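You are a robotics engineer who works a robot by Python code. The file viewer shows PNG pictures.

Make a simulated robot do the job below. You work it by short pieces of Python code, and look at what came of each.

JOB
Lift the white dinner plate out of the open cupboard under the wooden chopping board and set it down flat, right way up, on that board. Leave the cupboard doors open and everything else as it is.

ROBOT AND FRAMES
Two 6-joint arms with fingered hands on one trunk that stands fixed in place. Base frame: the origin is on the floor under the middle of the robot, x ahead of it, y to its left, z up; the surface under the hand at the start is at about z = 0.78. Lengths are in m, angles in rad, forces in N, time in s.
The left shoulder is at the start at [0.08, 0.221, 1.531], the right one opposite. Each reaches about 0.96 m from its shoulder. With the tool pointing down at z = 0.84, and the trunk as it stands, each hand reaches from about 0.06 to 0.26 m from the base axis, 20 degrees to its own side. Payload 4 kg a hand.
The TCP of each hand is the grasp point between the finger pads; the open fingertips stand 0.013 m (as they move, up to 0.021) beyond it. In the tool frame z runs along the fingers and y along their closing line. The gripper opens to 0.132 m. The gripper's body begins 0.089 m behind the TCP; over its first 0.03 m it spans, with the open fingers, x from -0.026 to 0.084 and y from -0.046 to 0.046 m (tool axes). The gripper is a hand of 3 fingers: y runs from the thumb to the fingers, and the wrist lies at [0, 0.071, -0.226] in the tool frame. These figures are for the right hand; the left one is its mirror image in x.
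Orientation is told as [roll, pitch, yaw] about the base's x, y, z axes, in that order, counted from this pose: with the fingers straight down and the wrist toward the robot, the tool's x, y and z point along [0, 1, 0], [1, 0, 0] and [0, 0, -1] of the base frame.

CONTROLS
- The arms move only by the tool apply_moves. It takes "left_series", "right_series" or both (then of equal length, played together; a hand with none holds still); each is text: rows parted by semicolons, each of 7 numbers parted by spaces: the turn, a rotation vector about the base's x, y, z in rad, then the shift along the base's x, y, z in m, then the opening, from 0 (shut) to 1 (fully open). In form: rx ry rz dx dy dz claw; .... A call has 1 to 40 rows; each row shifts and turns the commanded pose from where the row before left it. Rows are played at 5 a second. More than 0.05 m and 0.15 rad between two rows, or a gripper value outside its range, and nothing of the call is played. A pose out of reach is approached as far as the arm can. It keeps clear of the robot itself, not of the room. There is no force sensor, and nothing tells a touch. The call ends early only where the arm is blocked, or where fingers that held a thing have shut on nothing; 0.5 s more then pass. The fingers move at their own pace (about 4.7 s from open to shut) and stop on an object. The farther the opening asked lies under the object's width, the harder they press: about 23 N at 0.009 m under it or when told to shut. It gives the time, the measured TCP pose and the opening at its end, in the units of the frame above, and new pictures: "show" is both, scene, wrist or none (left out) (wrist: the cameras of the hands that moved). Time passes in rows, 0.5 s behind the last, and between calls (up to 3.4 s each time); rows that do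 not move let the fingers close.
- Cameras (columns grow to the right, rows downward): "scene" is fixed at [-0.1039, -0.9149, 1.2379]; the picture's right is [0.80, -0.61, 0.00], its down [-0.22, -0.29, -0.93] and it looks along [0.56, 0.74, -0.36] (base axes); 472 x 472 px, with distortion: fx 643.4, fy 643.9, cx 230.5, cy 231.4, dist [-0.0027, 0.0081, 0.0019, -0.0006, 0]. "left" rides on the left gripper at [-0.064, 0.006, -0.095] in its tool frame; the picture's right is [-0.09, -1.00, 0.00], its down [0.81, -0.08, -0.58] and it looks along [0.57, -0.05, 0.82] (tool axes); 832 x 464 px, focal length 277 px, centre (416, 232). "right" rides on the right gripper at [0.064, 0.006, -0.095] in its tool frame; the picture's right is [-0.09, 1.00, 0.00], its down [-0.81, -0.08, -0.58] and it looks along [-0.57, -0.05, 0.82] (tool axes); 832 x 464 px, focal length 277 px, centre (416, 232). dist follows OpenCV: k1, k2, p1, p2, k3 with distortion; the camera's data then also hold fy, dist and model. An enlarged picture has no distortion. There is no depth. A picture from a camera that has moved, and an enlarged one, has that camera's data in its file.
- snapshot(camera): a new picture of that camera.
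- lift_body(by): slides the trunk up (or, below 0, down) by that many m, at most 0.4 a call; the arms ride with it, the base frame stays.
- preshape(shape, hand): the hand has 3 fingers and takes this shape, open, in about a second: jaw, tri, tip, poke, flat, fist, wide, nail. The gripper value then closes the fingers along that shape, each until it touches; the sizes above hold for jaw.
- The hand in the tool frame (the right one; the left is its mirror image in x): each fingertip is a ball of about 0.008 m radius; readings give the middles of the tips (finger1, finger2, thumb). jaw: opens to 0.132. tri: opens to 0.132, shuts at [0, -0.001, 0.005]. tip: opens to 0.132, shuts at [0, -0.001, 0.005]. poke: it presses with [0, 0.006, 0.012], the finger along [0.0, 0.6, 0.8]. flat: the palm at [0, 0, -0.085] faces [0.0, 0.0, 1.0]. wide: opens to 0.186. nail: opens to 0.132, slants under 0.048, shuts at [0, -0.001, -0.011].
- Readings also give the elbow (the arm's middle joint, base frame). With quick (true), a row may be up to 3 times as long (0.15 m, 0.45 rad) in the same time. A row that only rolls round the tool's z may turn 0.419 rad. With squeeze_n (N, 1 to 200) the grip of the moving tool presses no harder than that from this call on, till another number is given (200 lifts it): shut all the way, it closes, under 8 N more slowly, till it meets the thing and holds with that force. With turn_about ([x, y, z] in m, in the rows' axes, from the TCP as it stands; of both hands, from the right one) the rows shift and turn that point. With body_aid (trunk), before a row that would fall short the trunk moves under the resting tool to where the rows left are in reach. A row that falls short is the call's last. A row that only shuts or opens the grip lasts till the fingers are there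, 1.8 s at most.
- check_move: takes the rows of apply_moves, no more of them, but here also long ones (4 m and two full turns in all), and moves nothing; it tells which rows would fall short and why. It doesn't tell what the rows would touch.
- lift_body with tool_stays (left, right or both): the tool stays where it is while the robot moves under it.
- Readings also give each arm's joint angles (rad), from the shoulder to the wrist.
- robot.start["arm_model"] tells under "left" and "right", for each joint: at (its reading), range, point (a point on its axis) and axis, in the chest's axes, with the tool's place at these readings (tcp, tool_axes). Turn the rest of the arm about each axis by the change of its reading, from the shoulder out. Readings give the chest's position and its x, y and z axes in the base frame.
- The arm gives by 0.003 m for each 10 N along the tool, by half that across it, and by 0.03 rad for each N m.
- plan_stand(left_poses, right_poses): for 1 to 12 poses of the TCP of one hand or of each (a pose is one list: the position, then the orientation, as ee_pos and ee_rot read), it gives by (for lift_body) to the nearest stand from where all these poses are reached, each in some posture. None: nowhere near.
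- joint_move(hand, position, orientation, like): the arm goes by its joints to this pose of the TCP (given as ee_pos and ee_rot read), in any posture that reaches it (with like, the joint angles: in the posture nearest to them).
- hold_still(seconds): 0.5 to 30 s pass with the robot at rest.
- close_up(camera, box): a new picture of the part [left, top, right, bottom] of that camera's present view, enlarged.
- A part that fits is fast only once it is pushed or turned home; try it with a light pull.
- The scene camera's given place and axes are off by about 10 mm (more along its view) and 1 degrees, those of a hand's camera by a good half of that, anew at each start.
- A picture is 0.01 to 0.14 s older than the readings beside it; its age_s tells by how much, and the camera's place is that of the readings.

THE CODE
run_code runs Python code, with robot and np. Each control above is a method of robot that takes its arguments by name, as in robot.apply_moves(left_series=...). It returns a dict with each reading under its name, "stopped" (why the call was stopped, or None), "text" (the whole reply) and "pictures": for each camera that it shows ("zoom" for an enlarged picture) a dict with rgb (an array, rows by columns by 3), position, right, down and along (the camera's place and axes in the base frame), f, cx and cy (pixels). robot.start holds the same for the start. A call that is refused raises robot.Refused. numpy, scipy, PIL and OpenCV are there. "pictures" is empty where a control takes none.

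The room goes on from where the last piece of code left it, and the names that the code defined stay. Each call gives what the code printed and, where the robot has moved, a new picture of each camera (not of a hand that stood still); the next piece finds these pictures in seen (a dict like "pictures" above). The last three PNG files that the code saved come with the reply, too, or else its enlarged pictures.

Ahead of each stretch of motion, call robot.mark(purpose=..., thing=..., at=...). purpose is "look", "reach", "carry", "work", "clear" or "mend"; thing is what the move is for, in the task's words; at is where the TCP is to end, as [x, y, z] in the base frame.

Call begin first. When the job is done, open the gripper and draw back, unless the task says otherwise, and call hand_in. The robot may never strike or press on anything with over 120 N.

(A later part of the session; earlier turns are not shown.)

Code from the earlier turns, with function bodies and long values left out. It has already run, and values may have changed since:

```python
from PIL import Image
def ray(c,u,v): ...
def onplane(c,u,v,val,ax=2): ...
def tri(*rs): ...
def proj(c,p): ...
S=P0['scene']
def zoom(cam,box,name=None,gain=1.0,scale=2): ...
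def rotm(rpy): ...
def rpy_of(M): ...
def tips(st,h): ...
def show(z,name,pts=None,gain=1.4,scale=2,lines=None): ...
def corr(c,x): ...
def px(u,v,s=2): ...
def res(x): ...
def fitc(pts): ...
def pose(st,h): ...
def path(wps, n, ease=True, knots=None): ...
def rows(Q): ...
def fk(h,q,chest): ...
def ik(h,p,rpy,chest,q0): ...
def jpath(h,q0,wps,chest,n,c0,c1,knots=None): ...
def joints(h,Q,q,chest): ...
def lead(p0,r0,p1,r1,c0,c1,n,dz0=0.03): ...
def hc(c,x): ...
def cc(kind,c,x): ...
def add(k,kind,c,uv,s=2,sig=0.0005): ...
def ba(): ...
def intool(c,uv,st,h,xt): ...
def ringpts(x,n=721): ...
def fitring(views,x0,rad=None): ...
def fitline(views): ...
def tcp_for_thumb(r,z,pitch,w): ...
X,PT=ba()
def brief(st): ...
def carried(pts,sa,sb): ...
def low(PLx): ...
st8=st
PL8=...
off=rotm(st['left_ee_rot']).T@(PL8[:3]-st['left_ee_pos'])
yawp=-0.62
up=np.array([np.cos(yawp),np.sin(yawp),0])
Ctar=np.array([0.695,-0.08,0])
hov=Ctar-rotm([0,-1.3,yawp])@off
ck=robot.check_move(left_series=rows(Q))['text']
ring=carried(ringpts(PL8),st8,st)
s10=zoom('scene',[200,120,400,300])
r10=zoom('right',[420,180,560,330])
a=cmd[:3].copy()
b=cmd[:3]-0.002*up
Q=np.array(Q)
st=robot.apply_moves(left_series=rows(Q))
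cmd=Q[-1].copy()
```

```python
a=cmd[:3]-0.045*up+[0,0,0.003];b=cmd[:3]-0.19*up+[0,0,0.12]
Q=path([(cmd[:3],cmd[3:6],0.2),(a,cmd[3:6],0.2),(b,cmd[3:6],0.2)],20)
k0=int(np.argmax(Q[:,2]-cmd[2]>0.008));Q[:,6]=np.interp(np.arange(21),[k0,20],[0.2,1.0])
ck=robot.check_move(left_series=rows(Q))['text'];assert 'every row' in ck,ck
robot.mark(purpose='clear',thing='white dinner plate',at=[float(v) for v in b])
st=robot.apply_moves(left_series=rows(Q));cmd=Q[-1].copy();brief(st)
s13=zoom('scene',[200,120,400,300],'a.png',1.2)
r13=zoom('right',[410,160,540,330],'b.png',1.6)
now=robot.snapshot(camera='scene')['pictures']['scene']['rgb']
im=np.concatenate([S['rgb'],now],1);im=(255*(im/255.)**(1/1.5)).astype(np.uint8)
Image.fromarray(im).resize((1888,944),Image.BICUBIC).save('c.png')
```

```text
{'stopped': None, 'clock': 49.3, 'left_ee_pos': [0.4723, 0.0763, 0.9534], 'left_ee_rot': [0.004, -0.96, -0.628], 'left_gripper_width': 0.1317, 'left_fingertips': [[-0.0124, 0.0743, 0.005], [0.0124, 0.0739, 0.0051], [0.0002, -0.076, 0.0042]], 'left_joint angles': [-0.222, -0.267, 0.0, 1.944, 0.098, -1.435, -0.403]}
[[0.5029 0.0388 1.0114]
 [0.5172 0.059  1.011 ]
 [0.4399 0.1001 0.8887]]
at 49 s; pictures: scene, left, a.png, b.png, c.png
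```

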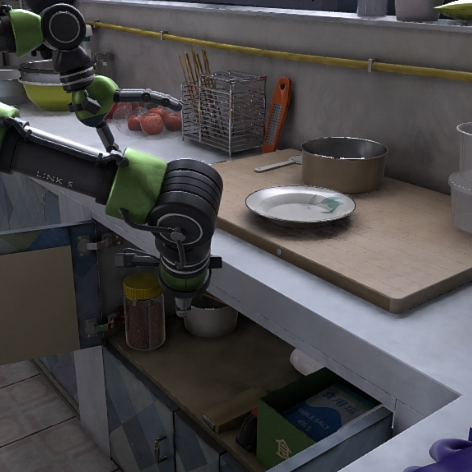

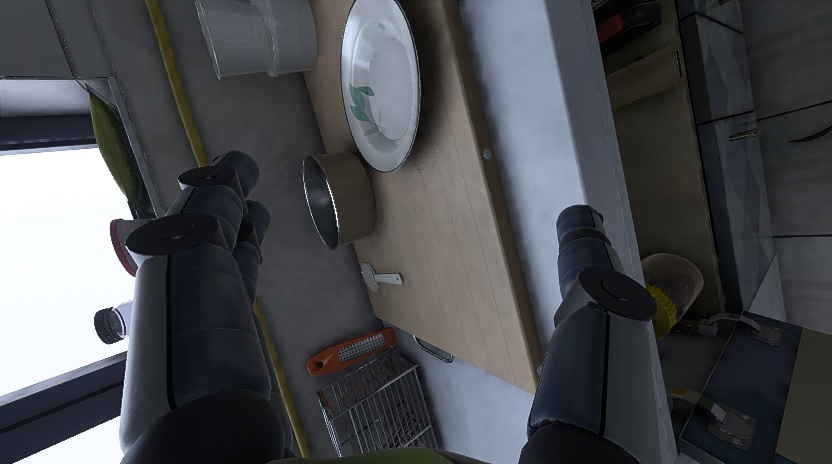

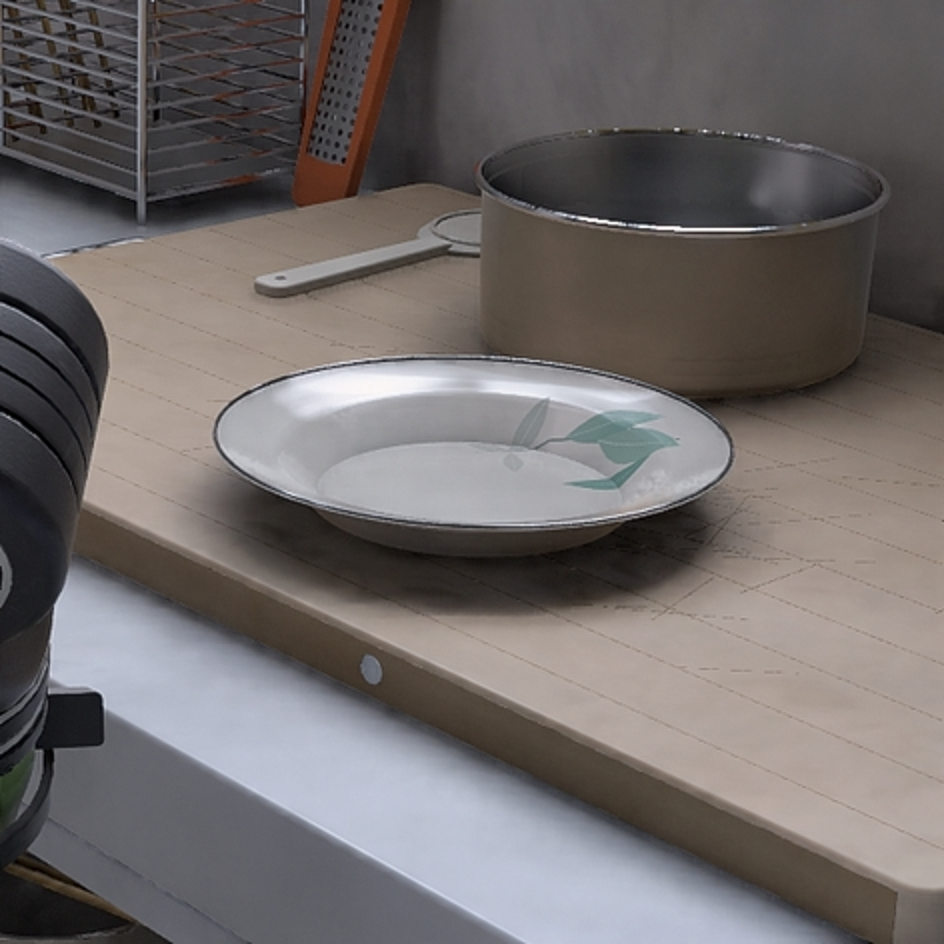

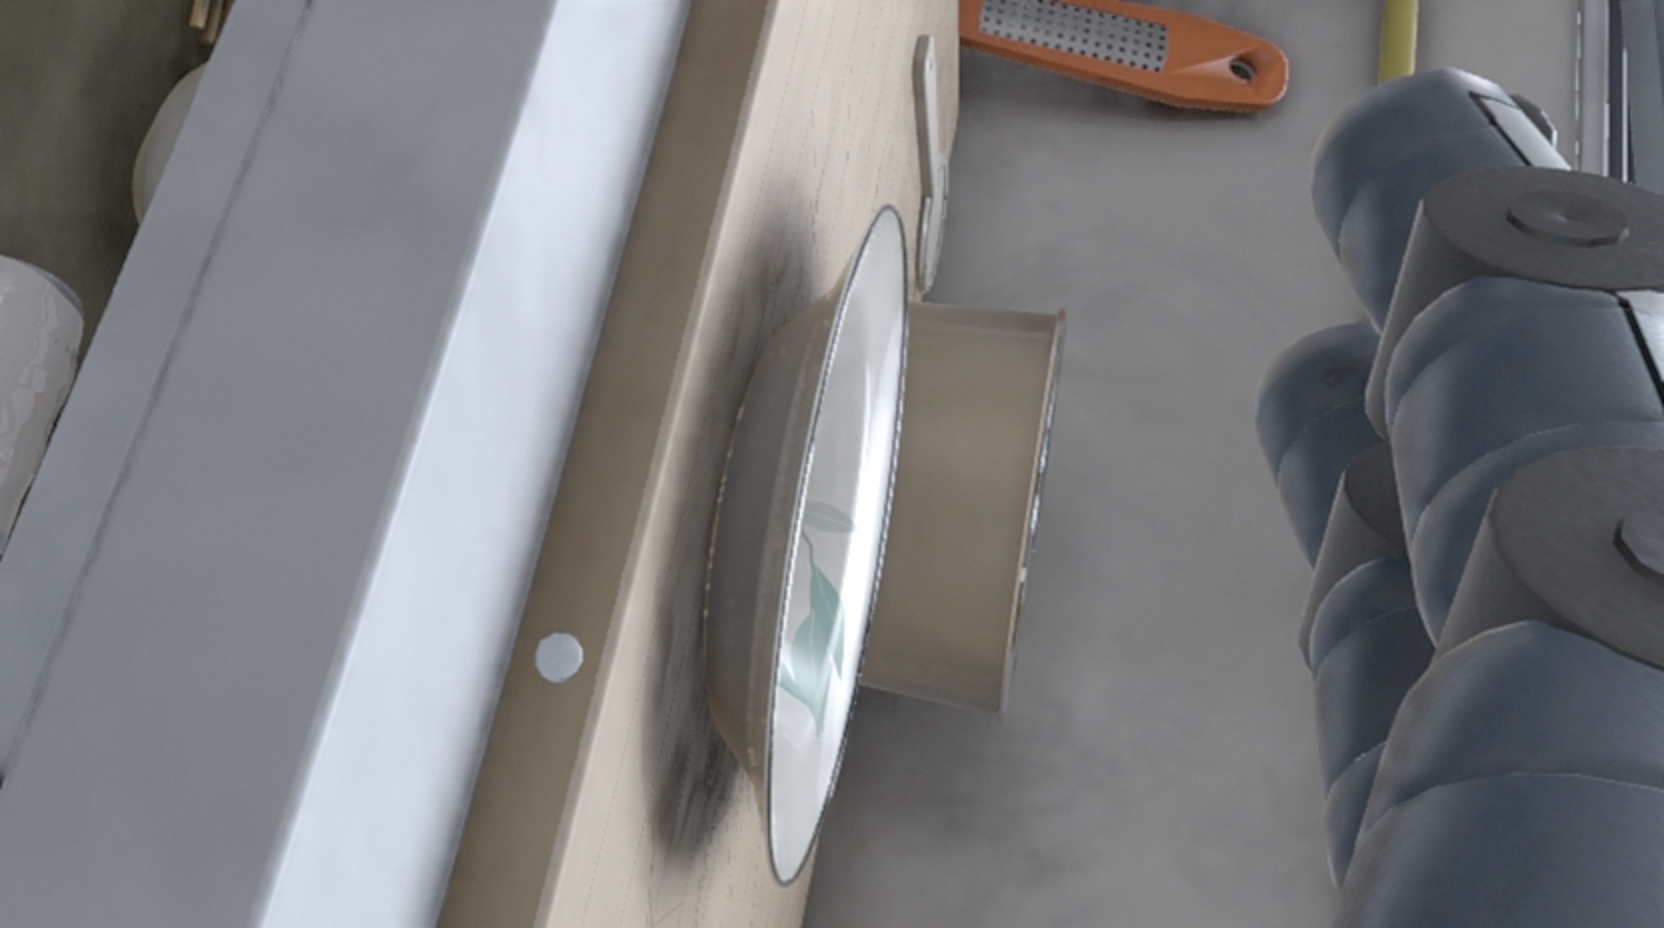

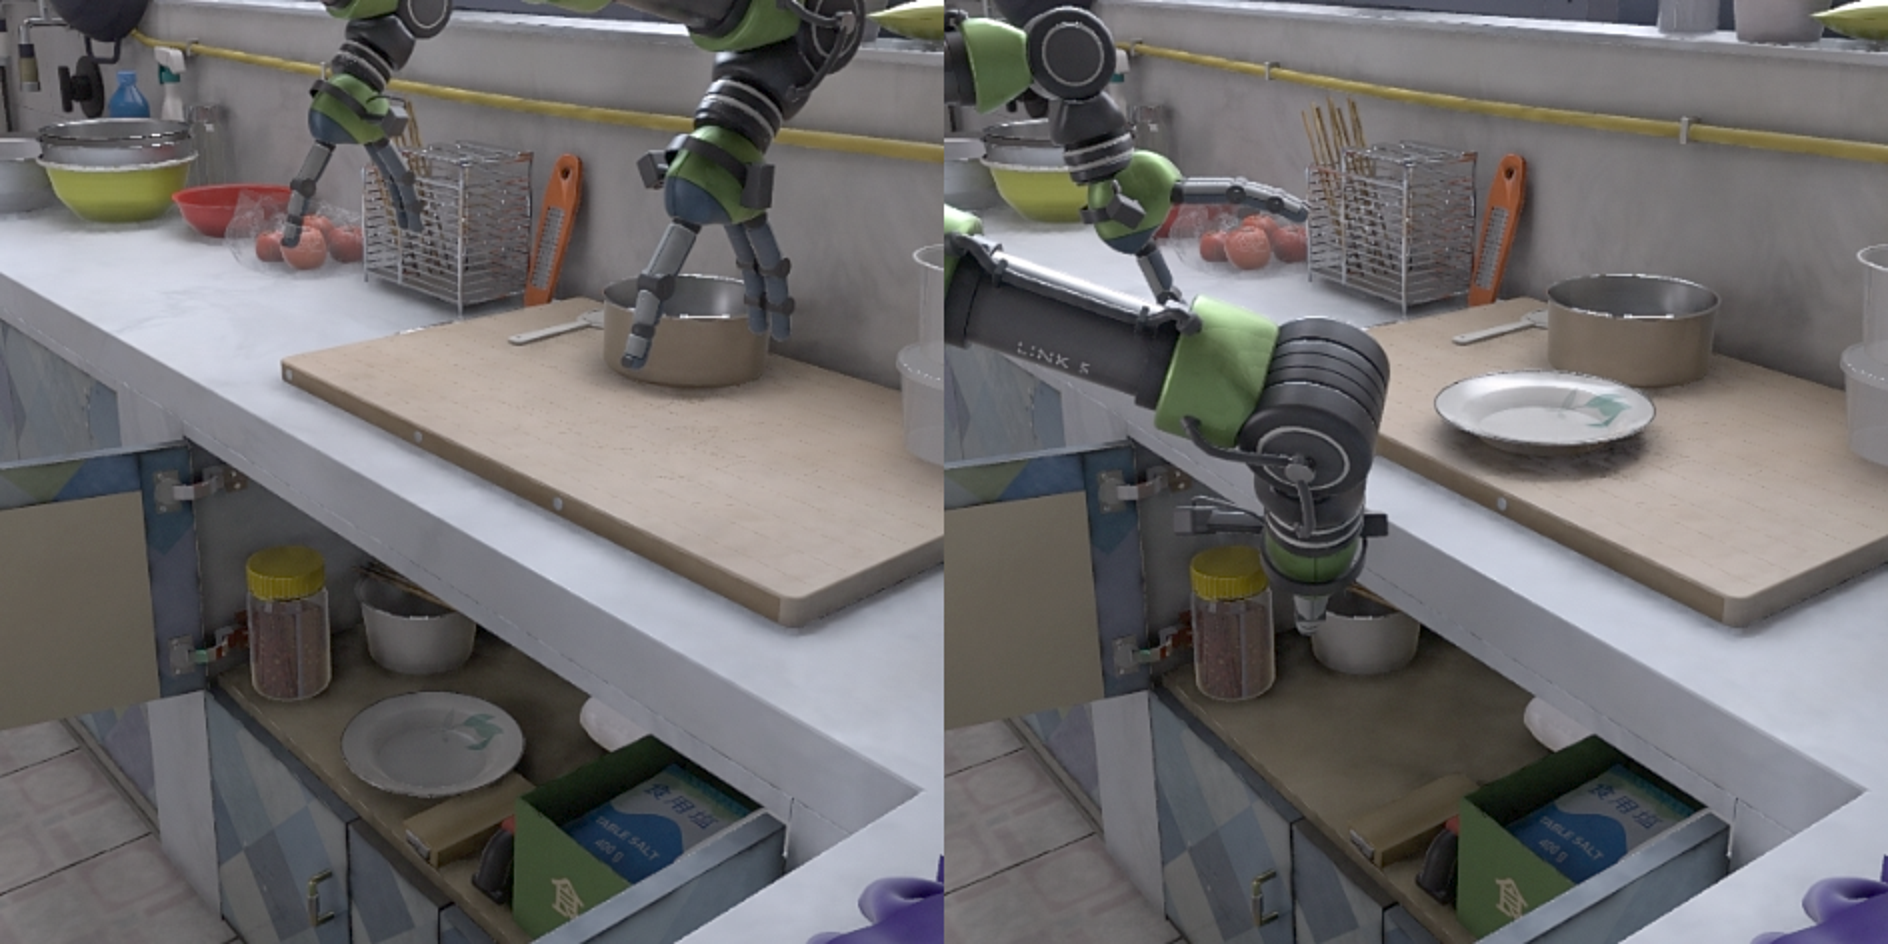

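Request:
hand_in()

```text
Handed in.
```

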